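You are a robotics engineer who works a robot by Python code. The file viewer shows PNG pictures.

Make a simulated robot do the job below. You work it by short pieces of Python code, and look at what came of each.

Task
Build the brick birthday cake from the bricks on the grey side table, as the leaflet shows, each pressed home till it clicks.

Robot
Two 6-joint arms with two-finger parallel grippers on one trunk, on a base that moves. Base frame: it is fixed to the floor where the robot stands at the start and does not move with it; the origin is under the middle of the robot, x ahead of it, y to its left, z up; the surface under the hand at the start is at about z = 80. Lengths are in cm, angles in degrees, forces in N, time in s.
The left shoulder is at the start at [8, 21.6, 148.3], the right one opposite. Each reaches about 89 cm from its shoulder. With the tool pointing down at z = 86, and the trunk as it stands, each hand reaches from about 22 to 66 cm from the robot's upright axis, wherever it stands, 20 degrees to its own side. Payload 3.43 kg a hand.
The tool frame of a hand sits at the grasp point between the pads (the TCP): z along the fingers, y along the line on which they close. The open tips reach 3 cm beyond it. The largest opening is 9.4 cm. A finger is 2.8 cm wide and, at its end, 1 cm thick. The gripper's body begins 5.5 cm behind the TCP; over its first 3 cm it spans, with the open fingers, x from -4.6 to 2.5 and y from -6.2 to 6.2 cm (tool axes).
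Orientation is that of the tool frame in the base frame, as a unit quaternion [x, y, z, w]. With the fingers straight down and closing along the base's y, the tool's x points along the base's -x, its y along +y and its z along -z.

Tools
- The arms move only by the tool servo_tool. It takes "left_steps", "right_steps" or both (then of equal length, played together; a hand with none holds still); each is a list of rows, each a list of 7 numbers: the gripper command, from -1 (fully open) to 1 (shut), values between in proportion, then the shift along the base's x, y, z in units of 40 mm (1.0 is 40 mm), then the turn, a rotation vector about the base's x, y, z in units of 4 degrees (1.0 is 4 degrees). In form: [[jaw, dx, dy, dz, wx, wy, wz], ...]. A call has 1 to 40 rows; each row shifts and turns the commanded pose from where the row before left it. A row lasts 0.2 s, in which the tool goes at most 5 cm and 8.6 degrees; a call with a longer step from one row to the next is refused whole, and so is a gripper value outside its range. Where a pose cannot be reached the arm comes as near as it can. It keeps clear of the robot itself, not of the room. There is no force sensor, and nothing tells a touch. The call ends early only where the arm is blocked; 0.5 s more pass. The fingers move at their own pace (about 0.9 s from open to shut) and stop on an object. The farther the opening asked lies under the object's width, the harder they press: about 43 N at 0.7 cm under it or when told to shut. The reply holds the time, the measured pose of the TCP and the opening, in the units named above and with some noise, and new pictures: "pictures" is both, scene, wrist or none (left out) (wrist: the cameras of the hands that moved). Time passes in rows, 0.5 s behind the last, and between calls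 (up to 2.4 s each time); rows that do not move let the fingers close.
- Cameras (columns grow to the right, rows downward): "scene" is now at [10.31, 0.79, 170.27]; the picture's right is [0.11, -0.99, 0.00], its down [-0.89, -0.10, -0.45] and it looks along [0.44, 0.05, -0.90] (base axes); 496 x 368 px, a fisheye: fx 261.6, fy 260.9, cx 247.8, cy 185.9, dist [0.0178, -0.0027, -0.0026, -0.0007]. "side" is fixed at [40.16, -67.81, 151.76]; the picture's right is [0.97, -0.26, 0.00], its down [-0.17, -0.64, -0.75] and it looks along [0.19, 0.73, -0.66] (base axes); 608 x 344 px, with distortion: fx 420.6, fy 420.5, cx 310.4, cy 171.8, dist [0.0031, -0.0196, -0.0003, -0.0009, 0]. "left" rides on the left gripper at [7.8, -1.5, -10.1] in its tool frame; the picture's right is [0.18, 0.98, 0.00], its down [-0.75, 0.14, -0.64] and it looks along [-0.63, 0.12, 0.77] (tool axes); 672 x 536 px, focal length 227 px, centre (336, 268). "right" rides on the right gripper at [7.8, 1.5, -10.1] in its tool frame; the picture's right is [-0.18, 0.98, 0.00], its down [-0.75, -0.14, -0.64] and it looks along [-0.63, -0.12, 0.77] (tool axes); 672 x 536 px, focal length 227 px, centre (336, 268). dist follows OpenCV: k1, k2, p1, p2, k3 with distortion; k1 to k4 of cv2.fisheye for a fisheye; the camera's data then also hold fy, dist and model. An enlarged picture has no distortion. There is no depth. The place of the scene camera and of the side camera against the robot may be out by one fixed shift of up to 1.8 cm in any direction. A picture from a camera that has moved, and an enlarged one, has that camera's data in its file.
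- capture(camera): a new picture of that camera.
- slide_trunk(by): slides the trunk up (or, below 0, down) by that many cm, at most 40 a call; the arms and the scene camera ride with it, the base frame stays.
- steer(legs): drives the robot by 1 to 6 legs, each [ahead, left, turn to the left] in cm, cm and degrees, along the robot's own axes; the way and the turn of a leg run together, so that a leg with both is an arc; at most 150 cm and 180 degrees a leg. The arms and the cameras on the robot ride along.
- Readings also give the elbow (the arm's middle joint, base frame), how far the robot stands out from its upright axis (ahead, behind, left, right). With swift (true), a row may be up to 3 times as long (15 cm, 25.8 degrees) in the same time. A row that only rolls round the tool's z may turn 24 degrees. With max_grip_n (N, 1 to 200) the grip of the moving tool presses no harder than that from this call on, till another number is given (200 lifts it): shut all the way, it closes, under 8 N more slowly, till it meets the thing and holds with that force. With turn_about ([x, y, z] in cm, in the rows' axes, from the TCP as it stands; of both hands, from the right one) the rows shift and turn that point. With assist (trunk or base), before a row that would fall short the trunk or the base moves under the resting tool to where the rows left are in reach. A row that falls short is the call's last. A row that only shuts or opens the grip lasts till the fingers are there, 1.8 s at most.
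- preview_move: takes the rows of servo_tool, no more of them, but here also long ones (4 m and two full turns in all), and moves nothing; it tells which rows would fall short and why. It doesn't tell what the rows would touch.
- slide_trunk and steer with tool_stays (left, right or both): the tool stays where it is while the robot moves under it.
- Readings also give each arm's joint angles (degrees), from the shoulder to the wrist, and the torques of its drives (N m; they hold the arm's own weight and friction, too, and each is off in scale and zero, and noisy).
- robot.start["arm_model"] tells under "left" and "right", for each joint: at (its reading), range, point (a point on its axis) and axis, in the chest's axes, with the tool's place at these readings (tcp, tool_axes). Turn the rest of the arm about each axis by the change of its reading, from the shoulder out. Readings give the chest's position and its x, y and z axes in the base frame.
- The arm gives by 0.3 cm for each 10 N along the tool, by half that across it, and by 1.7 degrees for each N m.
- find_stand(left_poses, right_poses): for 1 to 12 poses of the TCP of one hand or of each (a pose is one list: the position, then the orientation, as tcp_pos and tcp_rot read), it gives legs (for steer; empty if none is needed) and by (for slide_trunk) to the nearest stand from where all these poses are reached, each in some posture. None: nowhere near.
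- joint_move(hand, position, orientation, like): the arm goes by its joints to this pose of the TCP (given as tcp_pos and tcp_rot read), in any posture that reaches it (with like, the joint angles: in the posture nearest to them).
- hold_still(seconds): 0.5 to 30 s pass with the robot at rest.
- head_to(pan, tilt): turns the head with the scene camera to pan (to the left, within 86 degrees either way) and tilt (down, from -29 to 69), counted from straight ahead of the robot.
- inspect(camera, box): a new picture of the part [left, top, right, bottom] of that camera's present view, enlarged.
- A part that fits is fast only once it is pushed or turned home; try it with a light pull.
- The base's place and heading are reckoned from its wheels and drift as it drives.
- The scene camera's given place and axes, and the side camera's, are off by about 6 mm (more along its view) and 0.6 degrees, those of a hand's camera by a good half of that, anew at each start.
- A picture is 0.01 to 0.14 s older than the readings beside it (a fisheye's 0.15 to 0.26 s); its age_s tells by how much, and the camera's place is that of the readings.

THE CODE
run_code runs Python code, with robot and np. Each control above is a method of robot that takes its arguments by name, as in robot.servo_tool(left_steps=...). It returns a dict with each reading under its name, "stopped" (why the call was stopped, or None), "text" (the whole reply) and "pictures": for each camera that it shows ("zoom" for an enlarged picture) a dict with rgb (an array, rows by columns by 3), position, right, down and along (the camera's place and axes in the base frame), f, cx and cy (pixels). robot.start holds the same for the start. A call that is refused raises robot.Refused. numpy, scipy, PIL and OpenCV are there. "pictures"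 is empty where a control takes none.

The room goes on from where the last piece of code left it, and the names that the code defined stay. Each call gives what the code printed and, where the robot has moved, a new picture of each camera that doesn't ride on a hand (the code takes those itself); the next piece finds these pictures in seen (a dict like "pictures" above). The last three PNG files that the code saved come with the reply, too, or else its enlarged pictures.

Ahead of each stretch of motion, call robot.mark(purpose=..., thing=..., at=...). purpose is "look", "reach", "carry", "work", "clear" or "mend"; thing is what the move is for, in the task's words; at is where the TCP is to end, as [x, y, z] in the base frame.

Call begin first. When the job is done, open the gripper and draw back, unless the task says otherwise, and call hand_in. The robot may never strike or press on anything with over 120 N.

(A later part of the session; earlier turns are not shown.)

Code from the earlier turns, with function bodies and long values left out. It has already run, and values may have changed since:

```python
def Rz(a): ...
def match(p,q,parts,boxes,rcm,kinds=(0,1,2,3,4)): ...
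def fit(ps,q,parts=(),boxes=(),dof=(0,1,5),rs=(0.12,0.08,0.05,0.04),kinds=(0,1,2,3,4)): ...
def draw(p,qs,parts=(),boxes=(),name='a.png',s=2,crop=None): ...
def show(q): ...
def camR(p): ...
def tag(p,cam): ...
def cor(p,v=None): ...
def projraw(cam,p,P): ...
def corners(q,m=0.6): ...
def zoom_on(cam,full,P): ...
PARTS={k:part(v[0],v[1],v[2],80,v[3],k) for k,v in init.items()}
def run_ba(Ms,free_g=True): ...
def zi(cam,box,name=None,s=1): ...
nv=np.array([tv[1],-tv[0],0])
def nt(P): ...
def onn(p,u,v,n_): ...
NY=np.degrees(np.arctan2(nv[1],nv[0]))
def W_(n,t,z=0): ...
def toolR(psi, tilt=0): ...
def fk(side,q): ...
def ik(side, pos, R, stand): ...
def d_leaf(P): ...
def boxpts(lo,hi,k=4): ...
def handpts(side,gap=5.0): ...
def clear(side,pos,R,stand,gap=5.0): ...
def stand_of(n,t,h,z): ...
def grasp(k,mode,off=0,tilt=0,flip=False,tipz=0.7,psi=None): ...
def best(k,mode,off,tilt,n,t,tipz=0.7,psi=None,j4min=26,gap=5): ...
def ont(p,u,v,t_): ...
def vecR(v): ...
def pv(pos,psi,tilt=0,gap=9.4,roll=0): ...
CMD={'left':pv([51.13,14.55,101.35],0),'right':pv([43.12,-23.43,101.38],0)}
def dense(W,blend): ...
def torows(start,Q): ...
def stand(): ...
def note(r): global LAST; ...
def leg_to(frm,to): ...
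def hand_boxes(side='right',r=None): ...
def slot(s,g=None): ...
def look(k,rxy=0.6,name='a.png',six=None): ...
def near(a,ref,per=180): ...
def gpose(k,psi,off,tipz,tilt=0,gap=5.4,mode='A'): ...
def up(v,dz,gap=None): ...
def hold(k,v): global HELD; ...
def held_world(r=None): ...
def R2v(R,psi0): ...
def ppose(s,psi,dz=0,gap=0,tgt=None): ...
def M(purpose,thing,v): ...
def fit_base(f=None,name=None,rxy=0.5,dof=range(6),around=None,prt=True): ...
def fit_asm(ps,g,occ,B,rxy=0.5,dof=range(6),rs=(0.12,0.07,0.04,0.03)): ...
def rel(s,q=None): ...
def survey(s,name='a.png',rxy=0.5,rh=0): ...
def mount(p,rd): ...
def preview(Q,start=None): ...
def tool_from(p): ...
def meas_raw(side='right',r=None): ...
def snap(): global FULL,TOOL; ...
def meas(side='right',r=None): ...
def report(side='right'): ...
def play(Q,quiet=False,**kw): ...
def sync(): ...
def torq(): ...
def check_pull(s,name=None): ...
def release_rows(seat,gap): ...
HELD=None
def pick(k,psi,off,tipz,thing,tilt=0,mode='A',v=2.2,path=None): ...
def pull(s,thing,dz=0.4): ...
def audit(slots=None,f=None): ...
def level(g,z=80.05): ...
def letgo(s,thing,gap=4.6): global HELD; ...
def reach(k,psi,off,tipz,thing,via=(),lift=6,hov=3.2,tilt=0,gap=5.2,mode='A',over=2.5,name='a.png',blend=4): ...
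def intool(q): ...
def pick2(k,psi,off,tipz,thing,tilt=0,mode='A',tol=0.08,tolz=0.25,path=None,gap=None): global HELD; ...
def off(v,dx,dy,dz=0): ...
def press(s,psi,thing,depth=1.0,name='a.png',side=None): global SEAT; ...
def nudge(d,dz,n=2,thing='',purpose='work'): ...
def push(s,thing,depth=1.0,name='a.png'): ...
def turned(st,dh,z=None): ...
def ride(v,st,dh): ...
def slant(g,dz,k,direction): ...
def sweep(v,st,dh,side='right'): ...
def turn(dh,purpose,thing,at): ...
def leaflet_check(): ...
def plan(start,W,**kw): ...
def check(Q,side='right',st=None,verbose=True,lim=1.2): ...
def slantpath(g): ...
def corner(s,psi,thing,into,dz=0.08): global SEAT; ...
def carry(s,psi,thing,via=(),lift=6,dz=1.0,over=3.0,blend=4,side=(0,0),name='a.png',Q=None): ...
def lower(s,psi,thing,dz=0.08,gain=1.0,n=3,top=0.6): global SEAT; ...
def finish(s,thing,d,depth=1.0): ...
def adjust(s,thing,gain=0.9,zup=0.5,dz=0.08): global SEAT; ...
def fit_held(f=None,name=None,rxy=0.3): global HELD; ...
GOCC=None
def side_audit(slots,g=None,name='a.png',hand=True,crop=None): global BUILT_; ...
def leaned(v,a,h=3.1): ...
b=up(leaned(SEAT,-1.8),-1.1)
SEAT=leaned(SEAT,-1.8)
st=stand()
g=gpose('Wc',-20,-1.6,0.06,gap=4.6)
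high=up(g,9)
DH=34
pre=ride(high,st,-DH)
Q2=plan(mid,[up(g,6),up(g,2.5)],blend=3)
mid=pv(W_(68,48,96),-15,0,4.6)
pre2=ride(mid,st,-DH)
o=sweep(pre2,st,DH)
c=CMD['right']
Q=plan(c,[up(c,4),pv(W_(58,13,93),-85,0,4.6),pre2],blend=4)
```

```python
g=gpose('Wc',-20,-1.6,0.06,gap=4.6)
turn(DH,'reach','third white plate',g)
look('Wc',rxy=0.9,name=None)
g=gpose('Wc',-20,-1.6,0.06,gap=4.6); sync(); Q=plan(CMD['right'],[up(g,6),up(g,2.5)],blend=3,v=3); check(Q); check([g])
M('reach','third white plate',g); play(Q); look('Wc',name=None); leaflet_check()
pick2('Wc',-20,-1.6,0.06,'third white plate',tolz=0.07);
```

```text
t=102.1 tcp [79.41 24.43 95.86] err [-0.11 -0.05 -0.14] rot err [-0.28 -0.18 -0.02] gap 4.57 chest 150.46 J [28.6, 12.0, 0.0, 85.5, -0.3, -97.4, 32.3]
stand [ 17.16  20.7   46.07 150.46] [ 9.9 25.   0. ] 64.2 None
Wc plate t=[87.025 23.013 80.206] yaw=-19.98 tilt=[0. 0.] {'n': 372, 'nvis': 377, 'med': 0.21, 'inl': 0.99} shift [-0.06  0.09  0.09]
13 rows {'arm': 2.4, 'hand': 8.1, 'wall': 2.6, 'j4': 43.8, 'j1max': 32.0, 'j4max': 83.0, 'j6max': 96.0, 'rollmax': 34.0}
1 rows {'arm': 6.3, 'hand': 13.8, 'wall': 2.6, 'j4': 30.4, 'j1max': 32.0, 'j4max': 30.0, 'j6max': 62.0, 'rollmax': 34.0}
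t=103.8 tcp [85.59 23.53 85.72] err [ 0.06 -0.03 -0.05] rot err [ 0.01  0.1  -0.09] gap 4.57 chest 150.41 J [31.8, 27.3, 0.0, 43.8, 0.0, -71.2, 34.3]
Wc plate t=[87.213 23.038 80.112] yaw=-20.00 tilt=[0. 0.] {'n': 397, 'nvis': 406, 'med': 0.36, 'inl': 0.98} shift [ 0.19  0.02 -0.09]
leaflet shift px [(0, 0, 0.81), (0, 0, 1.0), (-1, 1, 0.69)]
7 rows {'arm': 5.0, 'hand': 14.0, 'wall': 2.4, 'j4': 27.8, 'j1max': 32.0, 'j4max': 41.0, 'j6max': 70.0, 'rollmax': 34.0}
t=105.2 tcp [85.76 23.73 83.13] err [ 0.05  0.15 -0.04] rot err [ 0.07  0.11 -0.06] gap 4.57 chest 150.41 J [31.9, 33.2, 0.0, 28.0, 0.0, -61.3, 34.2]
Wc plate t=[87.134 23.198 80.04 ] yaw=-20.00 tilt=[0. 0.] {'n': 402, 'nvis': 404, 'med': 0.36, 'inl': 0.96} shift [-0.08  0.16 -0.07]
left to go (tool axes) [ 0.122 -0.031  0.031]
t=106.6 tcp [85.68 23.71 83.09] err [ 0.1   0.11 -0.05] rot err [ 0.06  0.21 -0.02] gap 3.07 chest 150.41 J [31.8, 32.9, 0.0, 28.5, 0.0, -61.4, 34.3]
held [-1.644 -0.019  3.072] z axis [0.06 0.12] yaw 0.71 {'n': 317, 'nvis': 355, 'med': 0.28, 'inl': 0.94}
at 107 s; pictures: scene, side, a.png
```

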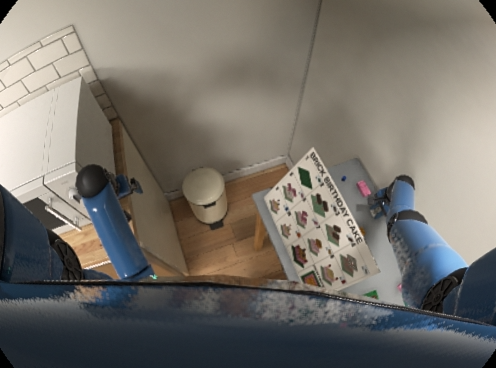

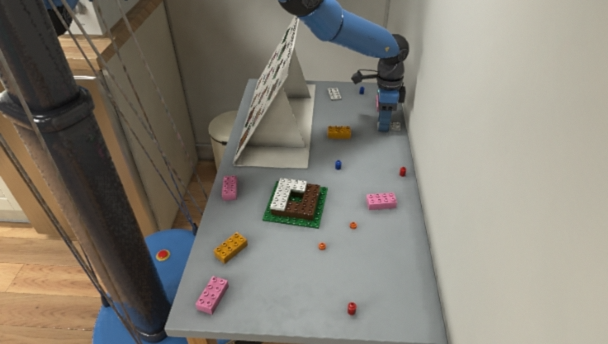

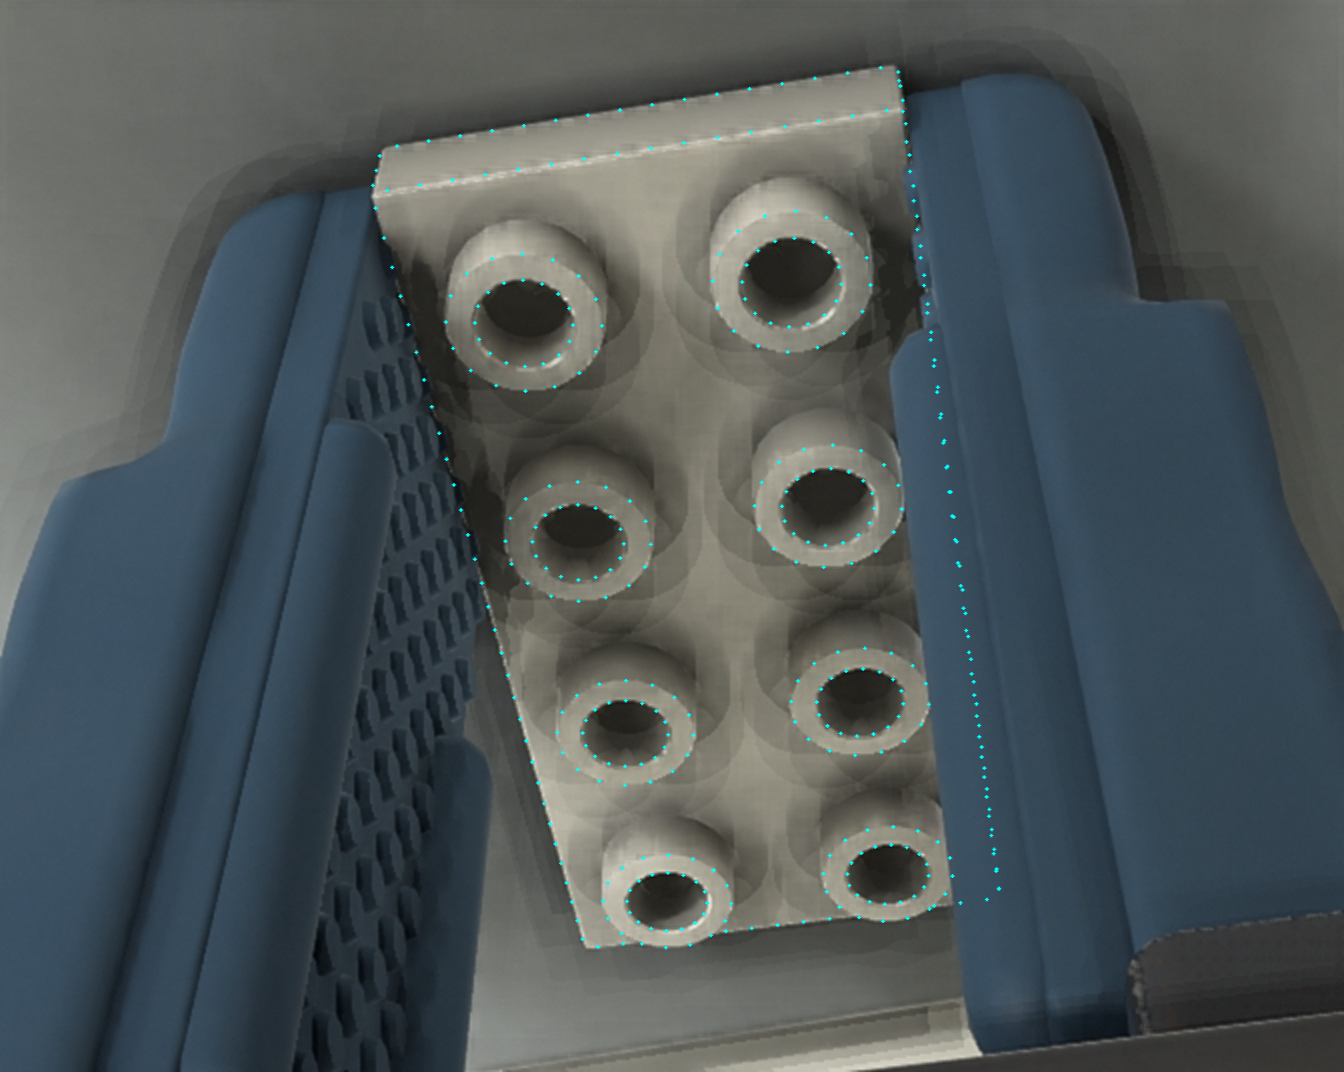

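```python
def back_out(thing,s,psi,dh,mid,lift=5):
    st=stand(); c=CMD['right']; mid=mid.copy(); mid[6]=0; Q=plan(c,[up(c,lift),mid] if not isinstance(lift,list) else lift+[mid],blend=3,v=3.2); check(Q); o=sweep(mid,st,dh); assert min(o.values())>1.8
    M('carry',thing,mid); play(Q,quiet=True); turn(dh,'carry',thing,ppose(s,psi,0))
back_out('third white plate','W3',-25,-34.1,pv(W_(68,48,96.5),-15,0,0),lift=6)
h=off(ppose('W3',-25,1.15),0.12,-0.05); Q=plan(CMD['right'],[up(h,4),h],blend=2.5)
d=carry('W3',-25,'third white plate',Q=Q,name=None)
def push(s,thing,depth=1.15,name='a.png',lean=None):
    global SEAT
    if lean is None: lean=float(np.clip(HELD['t'][0]*0.7,-1.2,1.2)) if HELD['kind'] in('brick','plate') else 0
    SEAT=leaned(SEAT,lean,HELD['t'][2]); b=up(SEAT,-depth); M('work',thing,SEAT); play(np.vstack([plan(CMD['right'],[b],n=4,ease=(1,1.5)),b])); print('torques',torq())
    f=snap(); g,ps=fit_base(f,name=None,rxy=0.4); q,p=fit_held(f,rxy=0.15); d=rel(s,q); side_audit([s],name=name); return d
def pull(s,thing,dz=0.35):
    global GOCC
    b=up(SEAT,dz); M('work',thing,b); play(plan(CMD['right'],[b],n=3)); print('torques',torq()); GOCC=dict(PARTS['G'],t=PARTS['G']['t']+[0,0,dz]); r=check_pull(s); GOCC=None; return r
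def finish(s,thing,d,depth=1.15,lean=None):
    if not(d[2]<0.43 and max(abs(d[0]),abs(d[1]))<0.055) and d[2]<0.75 and max(abs(d[0]),abs(d[1]))<0.25:
        print('-- adjust'); d=adjust(s,thing,zup=max(0.5,d[2]+0.05))
    if d[2]<0.45 and max(abs(d[0]),abs(d[1]))<0.055:
        d=push(s,thing,depth,lean=lean)
        if abs(d[2])<0.1: return pull(s,thing)
    print('NOT IN'); zi('side',[250,165,352,223],'a.png',2)
d=lower('W3',-25,'third white plate',top=0.85,n=4); finish('W3','third white plate',d);
```

```text
13 rows {'arm': 2.5, 'hand': 7.8, 'wall': 2.5, 'j4': 35.7, 'j1max': 32.0, 'j4max': 86.0, 'j6max': 99.0, 'rollmax': 34.0}
sweep {'arm': 2.6, 'hand': 7.8, 'wall': 3.5}
t=110.6 tcp [ 70.59 -11.49  96.46] err [-0.23  0.   -0.04] rot err [-0.25 -0.3  -0.25] gap 3.07 chest 150.55 J [28.5, 12.0, 0.0, 86.7, -0.1, -98.3, 32.8]
stand [ 17.27  20.86  11.45 150.55] [ 9.9 25.2  0. ] 29.6 None
17 rows {'arm': 12.4, 'hand': 10.3, 'wall': 6.0, 'j4': 87.9, 'j1max': 28.0, 'j4max': 106.0, 'j6max': 98.0, 'rollmax': 31.0}
t=112.9 tcp [52.79 -3.69 86.86] err [-0.18  0.    0.02] rot err [ 0.01 -0.45 -0.1 ] gap 3.07 chest 150.42 J [23.6, -17.4, 0.0, 100.6, 0.2, -82.8, 12.8]
held [-1.64  -0.015  3.069] z axis [-0.06  0.15] yaw 0.56 {'n': 309, 'nvis': 355, 'med': 0.29, 'inl': 0.88}
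G base t=[54.504 -0.602 80.027] yaw=-25.29 tilt=[-0.01  0.19] {'n': 2418, 'med': 0.34, 'inl': 0.93} shift [ 0.2   0.12 -0.02]
rel to W3 dx,dy,dz [-0.167 -0.327  1.2  ] yaw -0.17 lean [-0.19 -0.34]
t=114.2 tcp [53.11 -3.47 86.13] err [ 0.02 -0.01  0.39] rot err [-0.21  0.11 -0.28] gap 3.07 chest 150.5 J [22.5, -16.3, 0.0, 98.3, -0.1, -81.9, 14.0]
torques [ 0.07  2.26  0.08  4.74 -0.01  0.03 -0.02]
held [-1.635 -0.014  3.062] z axis [-0.11  0.15] yaw 0.55 {'n': 312, 'nvis': 355, 'med': 0.29, 'inl': 0.89}
G base t=[54.524 -0.722 80.058] yaw=-25.25 tilt=[-0.    0.33] {'n': 2347, 'med': 0.33, 'inl': 0.94} shift [ 0.02 -0.12  0.03]
rel to W3 dx,dy,dz [-0.053  0.072  0.439] yaw -0.31 lean [0.11 0.12]
-- adjust
held [-1.634 -0.013  3.061] z axis [-0.12  0.15] yaw 0.55 {'n': 311, 'nvis': 354, 'med': 0.3, 'inl': 0.89}
G base t=[54.524 -0.722 80.056] yaw=-25.25 tilt=[0.   0.32] {'n': 2325, 'med': 0.33, 'inl': 0.94} shift [ 0.  0. -0.]
rel to W3 dx,dy,dz [-0.055  0.073  0.443] yaw -0.31 lean [0.12 0.12]
t=115.2 tcp [53.09 -3.51 86.15] err [-0.01  0.04  0.41] rot err [-0.2  -0.07 -0.09] gap 3.07 chest 150.5 J [22.7, -16.4, 0.0, 98.2, -0.2, -81.6, 13.3]
torques [-0.35  1.96  0.1   4.35  0.3   0.25 -0.06]
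held [-1.642 -0.016  3.071] z axis [-0.06  0.2 ] yaw 0.55 {'n': 309, 'nvis': 355, 'med': 0.3, 'inl': 0.9}
G base t=[54.5   -0.656 80.176] yaw=-24.75 tilt=[-0.08  0.19] {'n': 2295, 'med': 0.32, 'inl': 0.94} shift [-0.02  0.07  0.12]
rel to W3 dx,dy,dz [-0.015 -0.008  0.343] yaw -0.3 lean [-0.08  0.23]
t=116.3 tcp [53.19 -3.49 85.77] err [0.03 0.1  1.26] rot err [-0.33 -0.4  -0.19] gap 3.06 chest 150.51 J [22.9, -15.3, 0.0, 96.5, -0.1, -81.8, 13.2]
torques [ 0.12 -1.7   0.35 -1.08  0.45  0.96 -0.14]
G base t=[54.554 -0.603 80.145] yaw=-24.73 tilt=[-0.03  0.08] {'n': 2264, 'med': 0.33, 'inl': 0.94} shift [ 0.05  0.05 -0.03]
held [-1.67  -0.017  3.059] z axis [0.81 0.22] yaw 0.4 {'n': 305, 'nvis': 352, 'med': 0.29, 'inl': 0.92}
rel to W3 dx,dy,dz [ 0.011 -0.013 -0.009] yaw -0.28 lean [-0.25  0.31]
side G base t=[54.302 -0.876 80.145] yaw=-25.18 tilt=[-0.08 -0.07] {'n': 1433, 'med': 0.34, 'inl': 0.94}
W3 dz 0.048 lean [0.33 0.12] {'n': 160, 'nvis': 176, 'med': 0.28, 'inl': 0.96}
t=117.4 tcp [53.14 -3.63 85.98] err [-0.02 -0.05 -0.04] rot err [-0.03  0.26 -0.19] gap 3.06 chest 150.44 J [23.1, -15.5, 0.0, 97.5, 0.1, -83.1, 12.9]
torques [-0.27  5.22  0.09  6.9   0.07  0.08 -0.03]
held [-1.647 -0.011  3.032] z axis [0.7  0.15] yaw 0.37 {'n': 293, 'nvis': 337, 'med': 0.29, 'inl': 0.9}
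G base t=[54.446 -0.723 80.342] yaw=-24.72 tilt=[ 0.57 -0.11] {'n': 2262, 'med': 0.34, 'inl': 0.93} shift [-0.    0.01 -0.01]
rel to W3 dx,dy,dz [-0.012 -0.009  0.017] yaw -0.25 lean [-0.04  0.16]
at 117 s; pictures: scene, side, a.png
```

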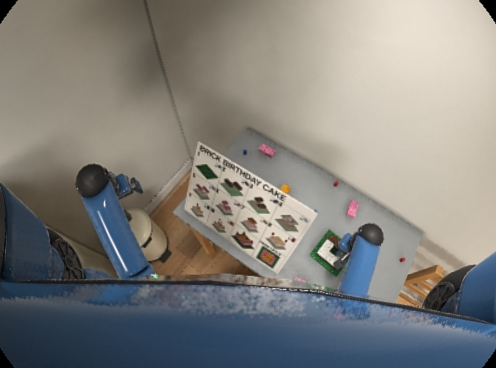

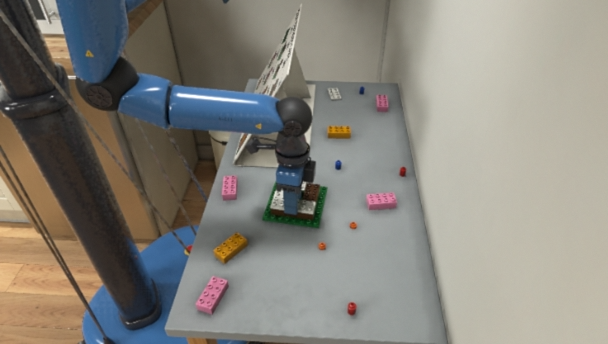

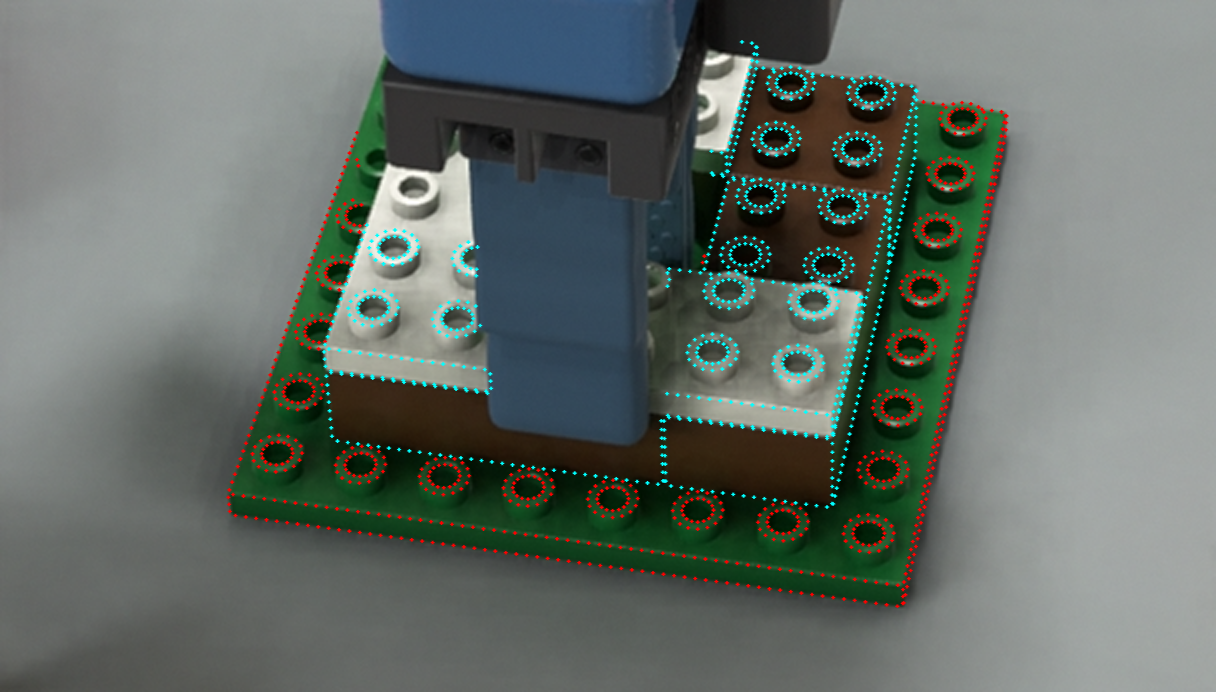

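```python
PARTS['G']=dict(PARTS['G'],t=np.array([54.48,-0.68,80.05]),R=Rz(-24.9))
st=stand(); print(st[2]-NY)
g=gpose('Wd',85,-1.6,0.06,gap=4.8)
for dh in (33.5,34,34.5,35,35.5,36):
    c=clear('right',g[:3],vecR(g),turned(st,dh),4.8); print(dh,c and (round(c['j4'],1),round(c['arm'],2),round(c['D'],2)))
DH=35; mid=pv(W_(65,53,97.5),85,0,4.8); pre2=ride(mid,st,-DH); o=sweep(pre2,st,DH)
A=55+NY
Q2=plan(mid,[slant(g,8,0.45,A),slant(g,2.5,0.5,A)],blend=3,v=3); check(Q2,st=turned(st,DH))
c=up(SEAT,0,4.6); Q=plan(c,[up(c,5),pre2],blend=4); check(Q); print(preview(Q))
```

```text
29.634508927692075
33.5 (np.float64(18.7), np.float64(2.63), np.float64(68.3))
34 (np.float64(21.9), np.float64(2.32), np.float64(68.17))
34.5 (np.float64(24.2), np.float64(2.08), np.float64(68.04))
35 (np.float64(26.2), np.float64(1.88), np.float64(67.91))
35.5 (np.float64(27.9), np.float64(1.7), np.float64(67.79))
36 (np.float64(29.4), np.float64(1.53), np.float64(67.66))
sweep {'arm': 3.0, 'hand': 10.2, 'wall': 4.3}
17 rows {'arm': 2.8, 'hand': 4.8, 'wall': 11.2, 'j4': 34.5, 'j1max': 21.0, 'j4max': 85.0, 'j6max': 99.0, 'rollmax': 59.0}
25 rows {'arm': 12.3, 'hand': 10.8, 'wall': 4.7, 'j4': 86.4, 'j1max': 23.0, 'j4max': 106.0, 'j6max': 100.0, 'rollmax': 60.0}
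every row is in reach
at 117 s; pictures: scene, side
```

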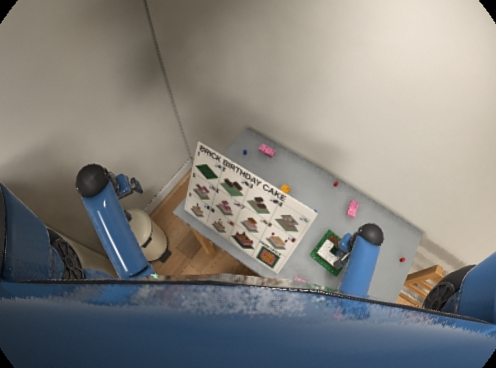

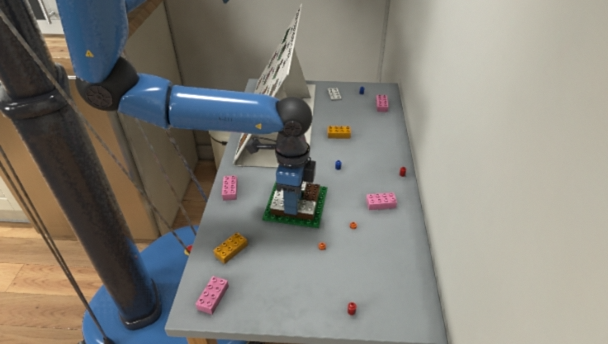

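```python
letgo('W3','third white plate',gap=4.8); c=CMD['right']; DH=34.7; pre2=ride(mid,st,-DH)
Q=plan(c,[up(c,5),pre2],blend=4); check(Q); M('reach','fourth white plate',g); play(Q,quiet=True)
turn(DH,'reach','fourth white plate',g)
look('Wd',rxy=0.7,name=None); g=gpose('Wd',85,-1.6,0.06,gap=4.8); sync()
Q=plan(CMD['right'],[slant(g,8,0.45,A),slant(g,2.5,0.5,A)],blend=3,v=2.6); check(Q); check([g])
M('reach','fourth white plate',g); play(Q); look('Wd',name='b.png'); leaflet_check()
g=gpose('Wd',85,-1.6,0.06,gap=4.8); check([g]); zi('side',[240,0,400,90],'a.png',2);
```

```text
25 rows {'arm': 12.3, 'hand': 10.8, 'wall': 4.7, 'j4': 86.3, 'j1max': 23.0, 'j4max': 106.0, 'j6max': 100.0, 'rollmax': 60.0}
t=123.3 tcp [78.21 30.13 97.57] err [0.01 0.15 0.07] rot err [-0.28  0.04 -0.14] gap 4.76 chest 150.46 J [21.2, 13.8, 0.0, 86.2, -0.2, -100.1, -60.0]
stand [ 17.05  20.85  46.   150.46] [ 9.7 25.1  0. ] 64.1 None
Wd plate t=[76.962 43.963 80.08 ] yaw=85.33 tilt=[0. 0.] {'n': 284, 'nvis': 317, 'med': 0.2, 'inl': 0.99} shift [-0.18  0.31 -0.01]
19 rows {'arm': 2.9, 'hand': 4.6, 'wall': 11.2, 'j4': 32.5, 'j1max': 20.0, 'j4max': 84.0, 'j6max': 99.0, 'rollmax': 59.0}
1 rows {'arm': 2.1, 'hand': 3.0, 'wall': 16.2, 'j4': 22.8, 'j1max': 8.0, 'j4max': 23.0, 'j6max': 59.0, 'rollmax': 47.0}
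t=125.7 tcp [78.2  43.21 85.68] err [0.37 0.09 0.04] rot err [ 0.02 -0.11 -0.17] gap 4.76 chest 150.37 J [7.6, 33.9, 0.0, 32.0, 0.0, -65.7, -46.8]
Wd plate t=[77.082 43.954 80.124] yaw=85.32 tilt=[0. 0.] {'n': 346, 'nvis': 352, 'med': 0.31, 'inl': 0.97} shift [ 0.12 -0.01  0.04]
leaflet shift px [(0, 0, 0.99), (0, 0, 0.73), (-1, 6, 0.69)]
1 rows {'arm': 2.0, 'hand': 3.1, 'wall': 16.0, 'j4': 24.1, 'j1max': 7.0, 'j4max': 24.0, 'j6max': 59.0, 'rollmax': 47.0}
at 126 s; pictures: scene, side, b.png, a.png
```

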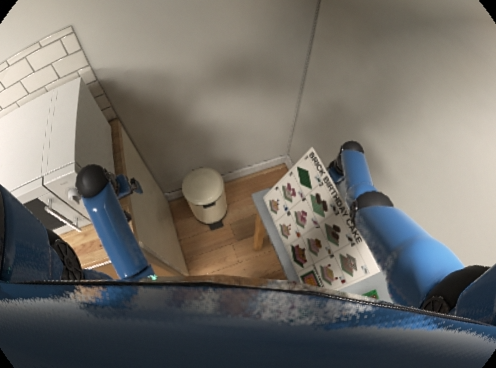

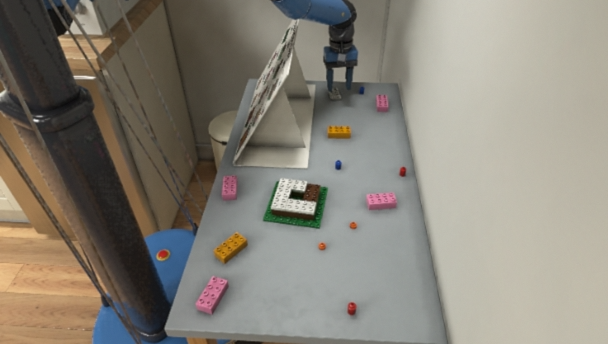

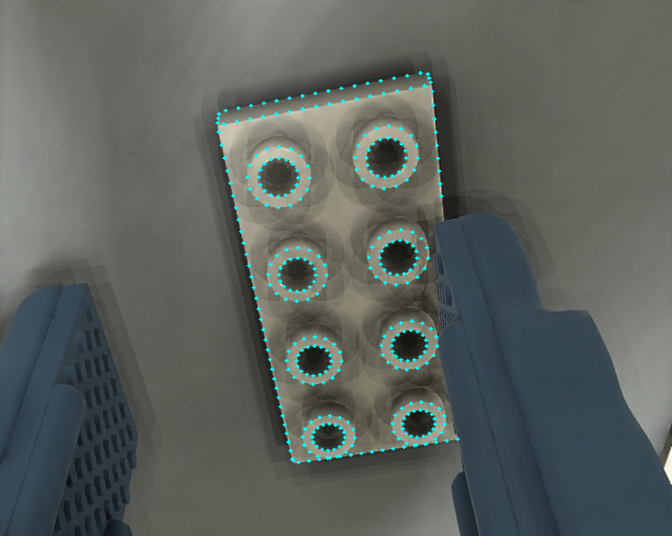

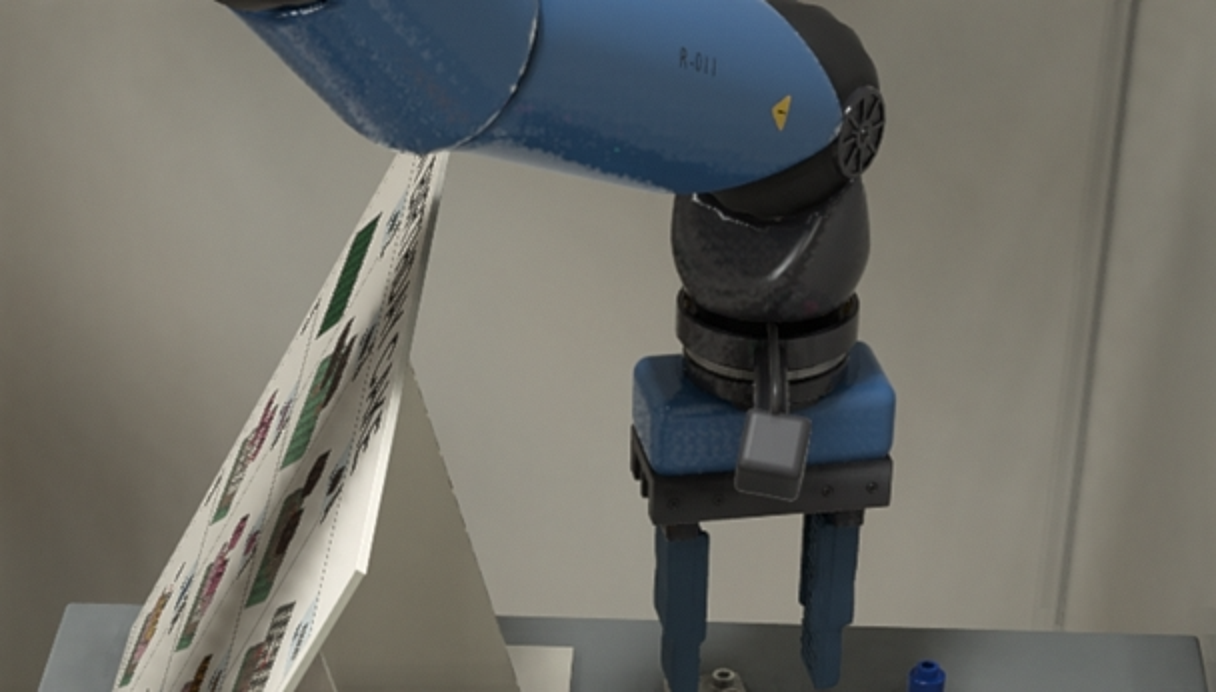

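```python
def pathWd(g): return plan(CMD['right'],[slant(g,1.2,0.3,A),g],v=1.0,blend=0.6)
pick2('Wd',85,-1.6,0.06,'fourth white plate',tolz=0.08,path=pathWd); leaflet_check(); zi('side',[240,0,400,90],'b.png',2);
```

```text
9 rows {'arm': 2.0, 'hand': 3.1, 'wall': 15.3, 'j4': 24.1, 'j1max': 8.0, 'j4max': 31.0, 'j6max': 65.0, 'rollmax': 47.0}
t=127.0 tcp [76.67 42.29 83.22] err [-0.28 -0.07  0.03] rot err [-0.06 -0.14  0.43] gap 4.76 chest 150.37 J [7.5, 33.6, 0.0, 27.2, 0.0, -60.6, -47.2]
Wd plate t=[76.951 44.052 80.191] yaw=85.50 tilt=[0. 0.] {'n': 381, 'nvis': 385, 'med': 0.41, 'inl': 0.95} shift [-0.13  0.1   0.07]
left to go (tool axes) [-0.184 -0.145 -0.035]
t=127.9 tcp [76.8  42.56 83.18] err [-0.32  0.03 -0.04] rot err [ 0.03 -0.11  0.4 ] gap 3.06 chest 150.51 J [7.4, 35.4, 0.0, 23.7, 0.0, -59.0, -47.1]
held [-1.580e+00  2.000e-03  3.073e+00] z axis [-0.1   0.11] yaw 0.07 {'n': 312, 'nvis': 355, 'med': 0.25, 'inl': 0.9}
leaflet shift px [(0, 0, 0.99), (0, 0, 0.71), (-1, 6, 0.7)]
at 128 s; pictures: scene, side, a.png, b.png
```

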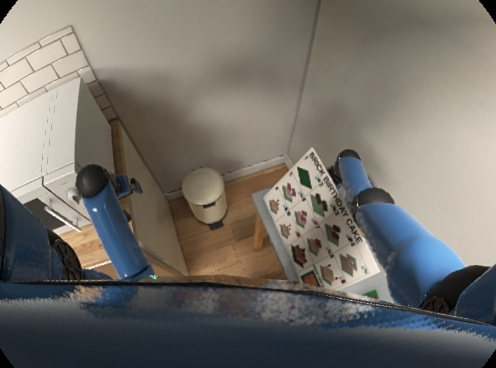

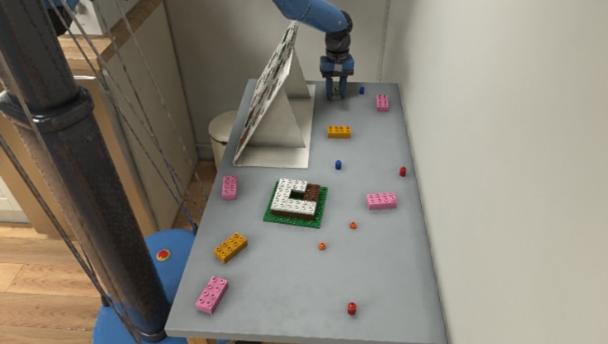

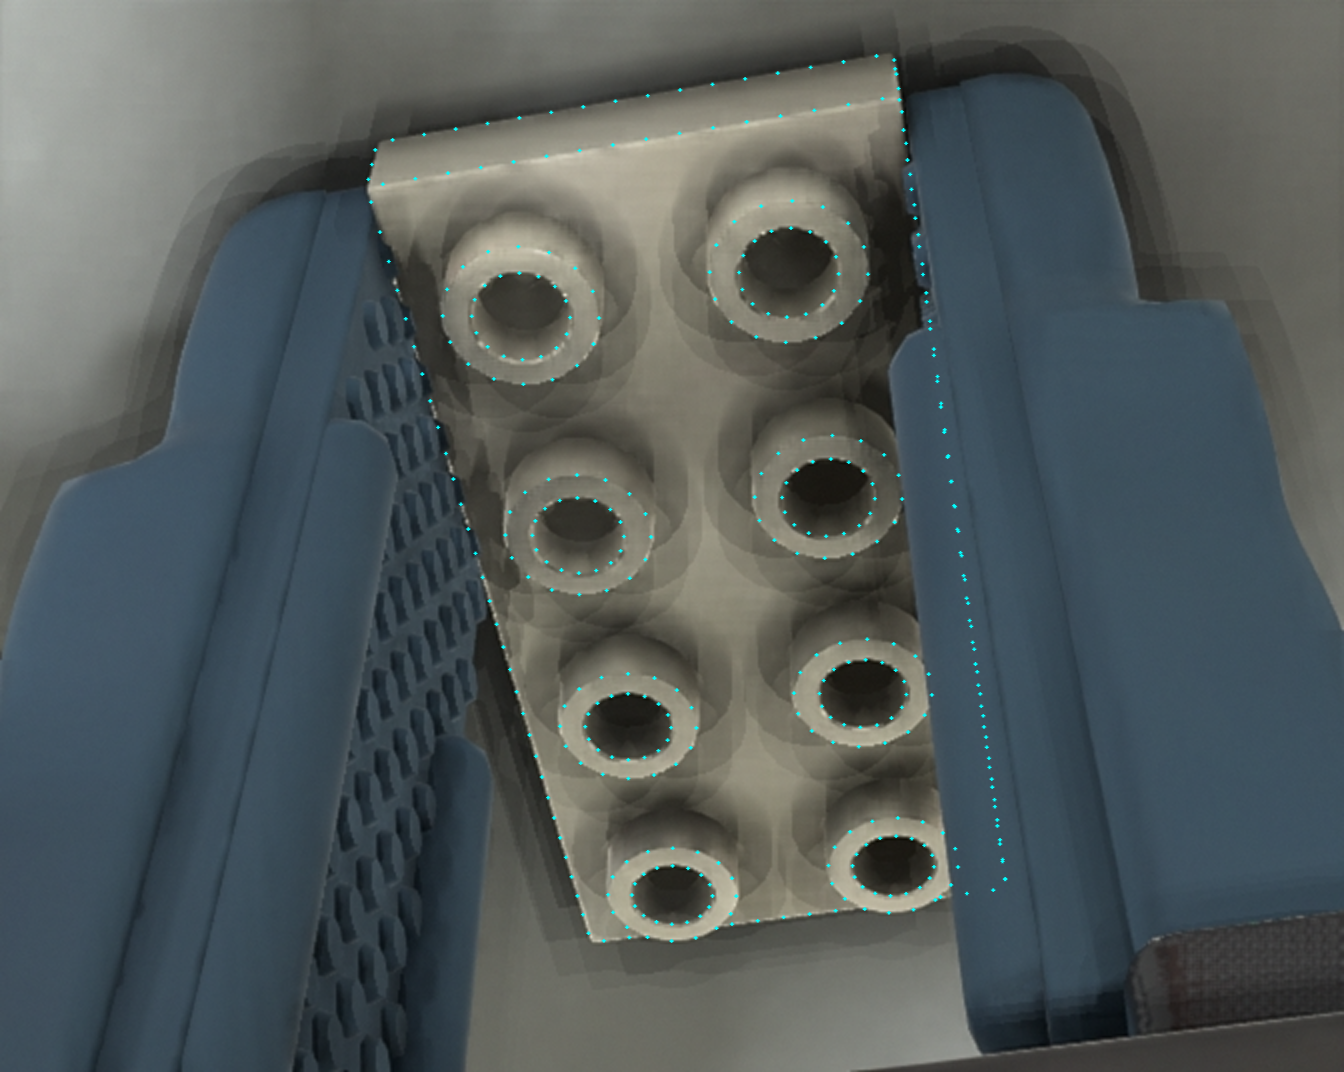

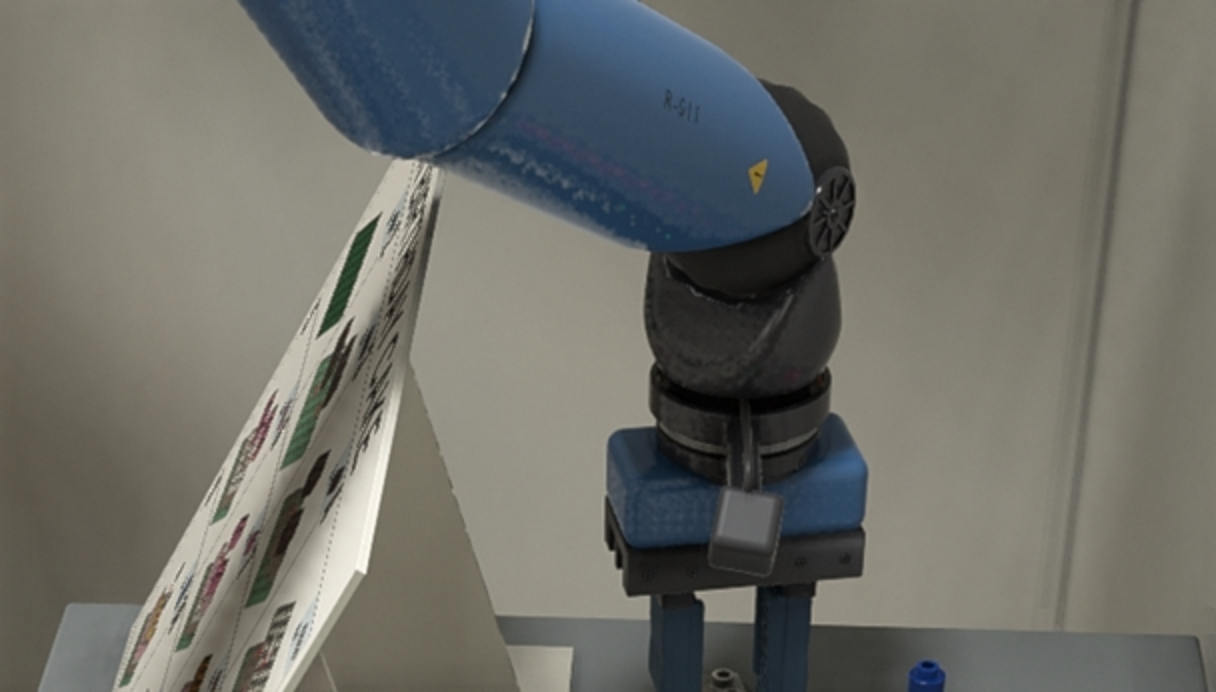

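```python
c=CMD['right']; back_out('fourth white plate','W4',65,-34.0,pv(W_(65,53,97.5),85,0,0),lift=[slant(c,2.5,0.4,A),slant(c,8,0.42,A)]); leaflet_check()
h=off(ppose('W4',65,1.15),0.15,0.15); Q=plan(CMD['right'],[up(h,4),h],blend=2.5)
d=carry('W4',65,'fourth white plate',Q=Q,name=None)
def lower(s,psi,thing,dz=0.08,gain=1.0,n=3,top=0.6,bias=(0,0)):
    global SEAT
    sync(); SEAT=off(ppose(s,psi,0.0),*bias); c=CMD['right']; SEAT[:2]=c[:2]+gain*(SEAT[:2]-c[:2]); SEAT[3:6]=c[3:6]+gain*(SEAT[3:6]-c[3:6])
    a=up(SEAT,min(c[2]-SEAT[2],top)); M('work',thing,SEAT); play(np.vstack([plan(c,[a],n=2),plan(a,[up(SEAT,dz)],n=n)])); print('torques',torq()); return survey(s,rxy=0.25,rh=0.1,name=None)
d=lower('W4',65,'fourth white plate',top=0.85,n=4,bias=(0.02,0.02)); finish('W4','fourth white plate',d);
```

```text
19 rows {'arm': 2.7, 'hand': 4.5, 'wall': 11.0, 'j4': 25.0, 'j1max': 21.0, 'j4max': 86.0, 'j6max': 100.0, 'rollmax': 60.0}
sweep {'arm': 3.2, 'hand': 10.2, 'wall': 4.3}
t=132.4 tcp [72.25 -6.21 97.4 ] err [-0.57 -0.03 -0.1 ] rot err [0.05 0.08 0.21] gap 3.06 chest 150.41 J [21.4, 13.0, 0.0, 87.0, 0.1, -100.0, -60.6]
stand [ 17.2   20.9   11.33 150.41] [ 9.8 25.2  0. ] 29.5 None
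leaflet shift px [(0, 0, 0.99), (0, 0, 0.44), (1, -6, 0.36)]
15 rows {'arm': 10.4, 'hand': 9.3, 'wall': 5.7, 'j4': 87.7, 'j1max': 21.0, 'j4max': 101.0, 'j6max': 100.0, 'rollmax': 72.0}
t=134.5 tcp [57.11 -1.91 86.65] err [-0.49  0.04 -0.19] rot err [ 0.16 -0.2   0.07] gap 3.06 chest 150.35 J [18.2, -10.9, 0.0, 94.8, 0.3, -83.9, -72.0]
held [-1.583e+00  2.000e-03  3.081e+00] z axis [-0.1   0.07] yaw 0.07 {'n': 312, 'nvis': 355, 'med': 0.29, 'inl': 0.96}
G base t=[54.674 -0.473 80.056] yaw=-24.51 tilt=[-0.3 -0. ] {'n': 2323, 'med': 0.35, 'inl': 0.94} shift [0.19 0.21 0.01]
rel to W4 dx,dy,dz [-0.365 -0.286  0.941] yaw -0.32 lean [ 0.19 -0.11]
t=135.8 tcp [57.38 -1.88 86.44] err [-0.21 -0.09  0.65] rot err [-0.51  0.12  0.1 ] gap 3.06 chest 150.41 J [17.8, -9.9, 0.0, 93.2, -0.2, -83.2, -72.0]
torques [-0.52  4.72  0.34  4.12  0.44  0.45 -0.05]
held [-1.582e+00  1.000e-03  3.080e+00] z axis [-0.09  0.1 ] yaw 0.07 {'n': 310, 'nvis': 355, 'med': 0.29, 'inl': 0.94}
G base t=[54.544 -0.418 80.142] yaw=-24.36 tilt=[-0.23  0.16] {'n': 2258, 'med': 0.35, 'inl': 0.94} shift [-0.13  0.06  0.09]
rel to W4 dx,dy,dz [ 0.019 -0.195  0.632] yaw -0.06 lean [-0.13  0.33]
-- adjust
held [-1.582e+00  1.000e-03  3.080e+00] z axis [-0.09  0.1 ] yaw 0.07 {'n': 310, 'nvis': 355, 'med': 0.3, 'inl': 0.94}
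G base t=[54.544 -0.418 80.141] yaw=-24.36 tilt=[-0.22  0.16] {'n': 2234, 'med': 0.34, 'inl': 0.95} shift [-0. -0. -0.]
rel to W4 dx,dy,dz [ 0.019 -0.195  0.634] yaw -0.06 lean [-0.13  0.33]
t=136.7 tcp [57.78 -1.74 86.18] err [ 0.13 -0.13  0.39] rot err [0.05 0.09 0.14] gap 3.06 chest 150.43 J [17.7, -9.8, 0.0, 92.7, 0.2, -82.8, -72.1]
torques [ 0.27  4.18  0.57  4.21  0.19 -0.12 -0.06]
held [-1.579e+00  2.000e-03  3.076e+00] z axis [-0.11  0.08] yaw 0.07 {'n': 309, 'nvis': 355, 'med': 0.27, 'inl': 0.94}
G base t=[54.729 -0.428 80.102] yaw=-24.42 tilt=[-0.16 -0.01] {'n': 2375, 'med': 0.34, 'inl': 0.95} shift [ 0.19 -0.01 -0.04]
rel to W4 dx,dy,dz [0.133 0.062 0.442] yaw 0.05 lean [-0.03 -0.05]
NOT IN
at 137 s; pictures: scene, side, a.png
```

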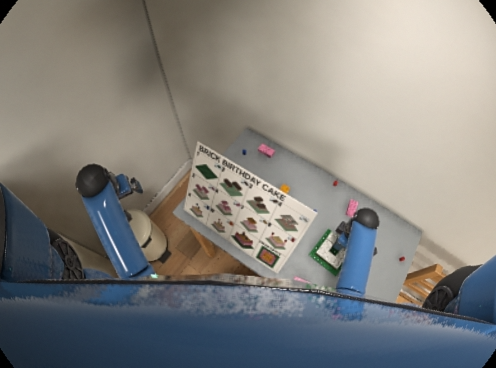

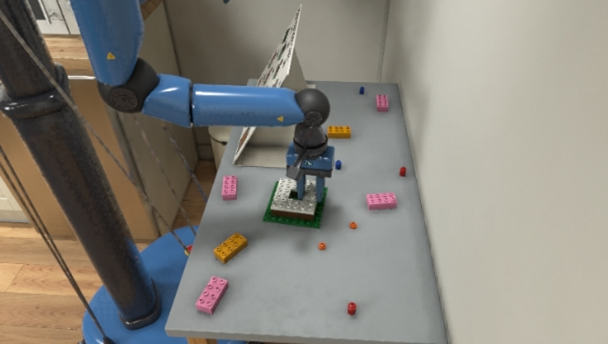

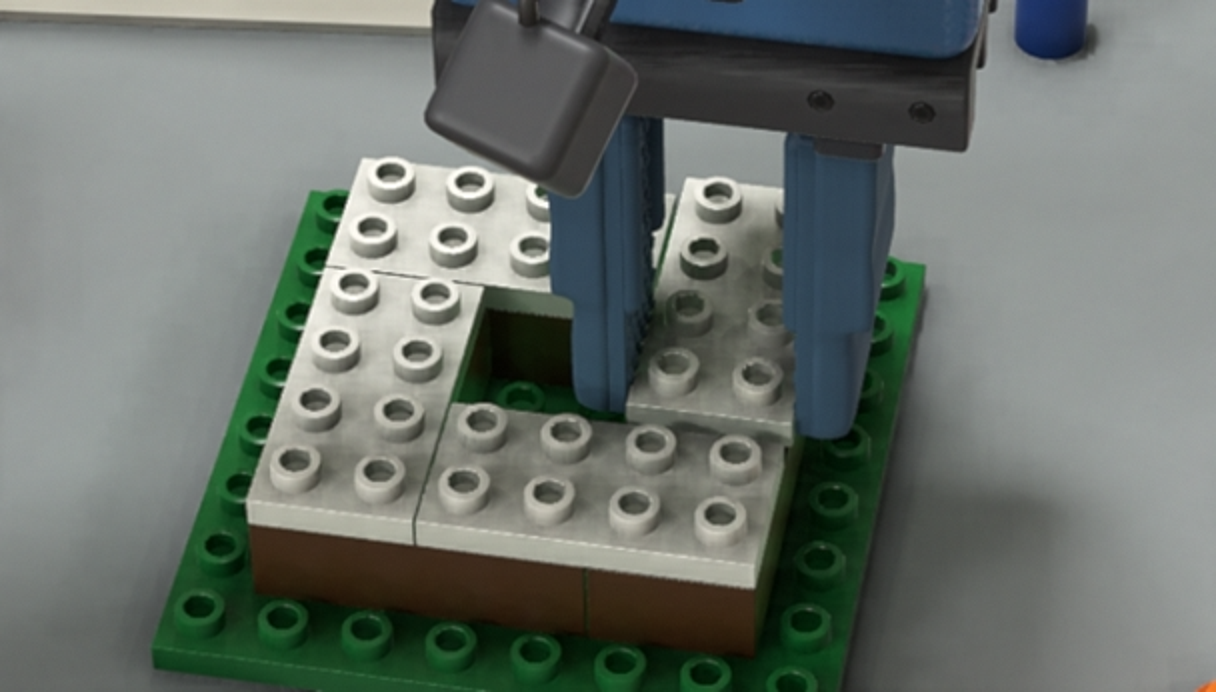

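```python
d=adjust('W4','fourth white plate',gain=1.15,zup=0.45)
if d[2]<0.45 and max(abs(d[0]),abs(d[1]))<0.06: finish('W4','fourth white plate',np.clip(d,-0.05,[0.05,0.05,0.42]))
else: zi('side',[250,165,352,223],'a.png',2)
```

```text
held [-1.579e+00  2.000e-03  3.077e+00] z axis [-0.11  0.07] yaw 0.07 {'n': 310, 'nvis': 355, 'med': 0.26, 'inl': 0.95}
G base t=[54.728 -0.428 80.102] yaw=-24.42 tilt=[-0.13 -0.  ] {'n': 2356, 'med': 0.35, 'inl': 0.95} shift [-0. -0. -0.]
rel to W4 dx,dy,dz [0.134 0.062 0.443] yaw 0.05 lean [-0.04 -0.07]
t=137.8 tcp [57.37 -1.84 86.23] err [-0.12 -0.22  0.44] rot err [-0.09  0.17  0.11] gap 3.06 chest 150.42 J [17.7, -10.1, 0.0, 93.0, 0.2, -82.7, -72.1]
torques [ 0.44  5.29  0.22  5.22  0.22  0.13 -0.06]
held [-1.584e+00  1.000e-03  3.082e+00] z axis [-0.08  0.06] yaw 0.07 {'n': 310, 'nvis': 355, 'med': 0.27, 'inl': 0.95}
G base t=[54.467 -0.525 80.221] yaw=-24.50 tilt=[-0.14  0.12] {'n': 2163, 'med': 0.33, 'inl': 0.95} shift [-0.26 -0.1   0.12]
rel to W4 dx,dy,dz [-0.008 -0.012  0.361] yaw 0.1 lean [ 0.03 -0.04]
t=138.9 tcp [57.44 -1.77 85.77] err [-0.07 -0.21  1.21] rot err [ 0.43 -0.3   0.1 ] gap 3.06 chest 150.5 J [17.2, -9.6, 0.0, 91.6, -0.5, -81.9, -71.5]
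torques [-0.66  0.82  0.33  0.08  0.54  1.02 -0.01]
G base t=[54.532 -0.467 80.127] yaw=-24.52 tilt=[-0.07 -0.02] {'n': 2214, 'med': 0.33, 'inl': 0.95} shift [ 0.06  0.06 -0.09]
held [-1.604 -0.004  3.079] z axis [0.47 0.09] yaw 0.12 {'n': 310, 'nvis': 352, 'med': 0.27, 'inl': 0.95}
rel to W4 dx,dy,dz [ 0.002  0.008 -0.016] yaw 0.05 lean [-0.33 -0.05]
side G base t=[54.296 -0.839 80.127] yaw=-24.95 tilt=[-0.07 -0.  ] {'n': 1822, 'med': 0.35, 'inl': 0.94}
W4 dz 0.016 lean [ 0.02 -0.03] {'n': 228, 'nvis': 280, 'med': 0.31, 'inl': 0.94}
t=140.0 tcp [57.46 -1.68 86.2 ] err [-0.05 -0.11  0.14] rot err [0.04 0.16 0.24] gap 3.06 chest 150.43 J [16.9, -10.0, 0.0, 92.9, -0.9, -83.2, -71.1]
torques [ 0.32  6.86  0.18  6.68  0.02  0.04 -0.02]
held [-1.607 -0.007  3.08 ] z axis [0.53 0.14] yaw 0.14 {'n': 311, 'nvis': 354, 'med': 0.31, 'inl': 0.95}
G base t=[54.508 -0.422 80.572] yaw=-24.37 tilt=[0.35 0.38] {'n': 2241, 'med': 0.34, 'inl': 0.96} shift [-0.02 -0.    0.04]
rel to W4 dx,dy,dz [ 0.004  0.011 -0.017] yaw 0.02 lean [-0.34 -0.11]
at 140 s; pictures: scene, side, a.png
```

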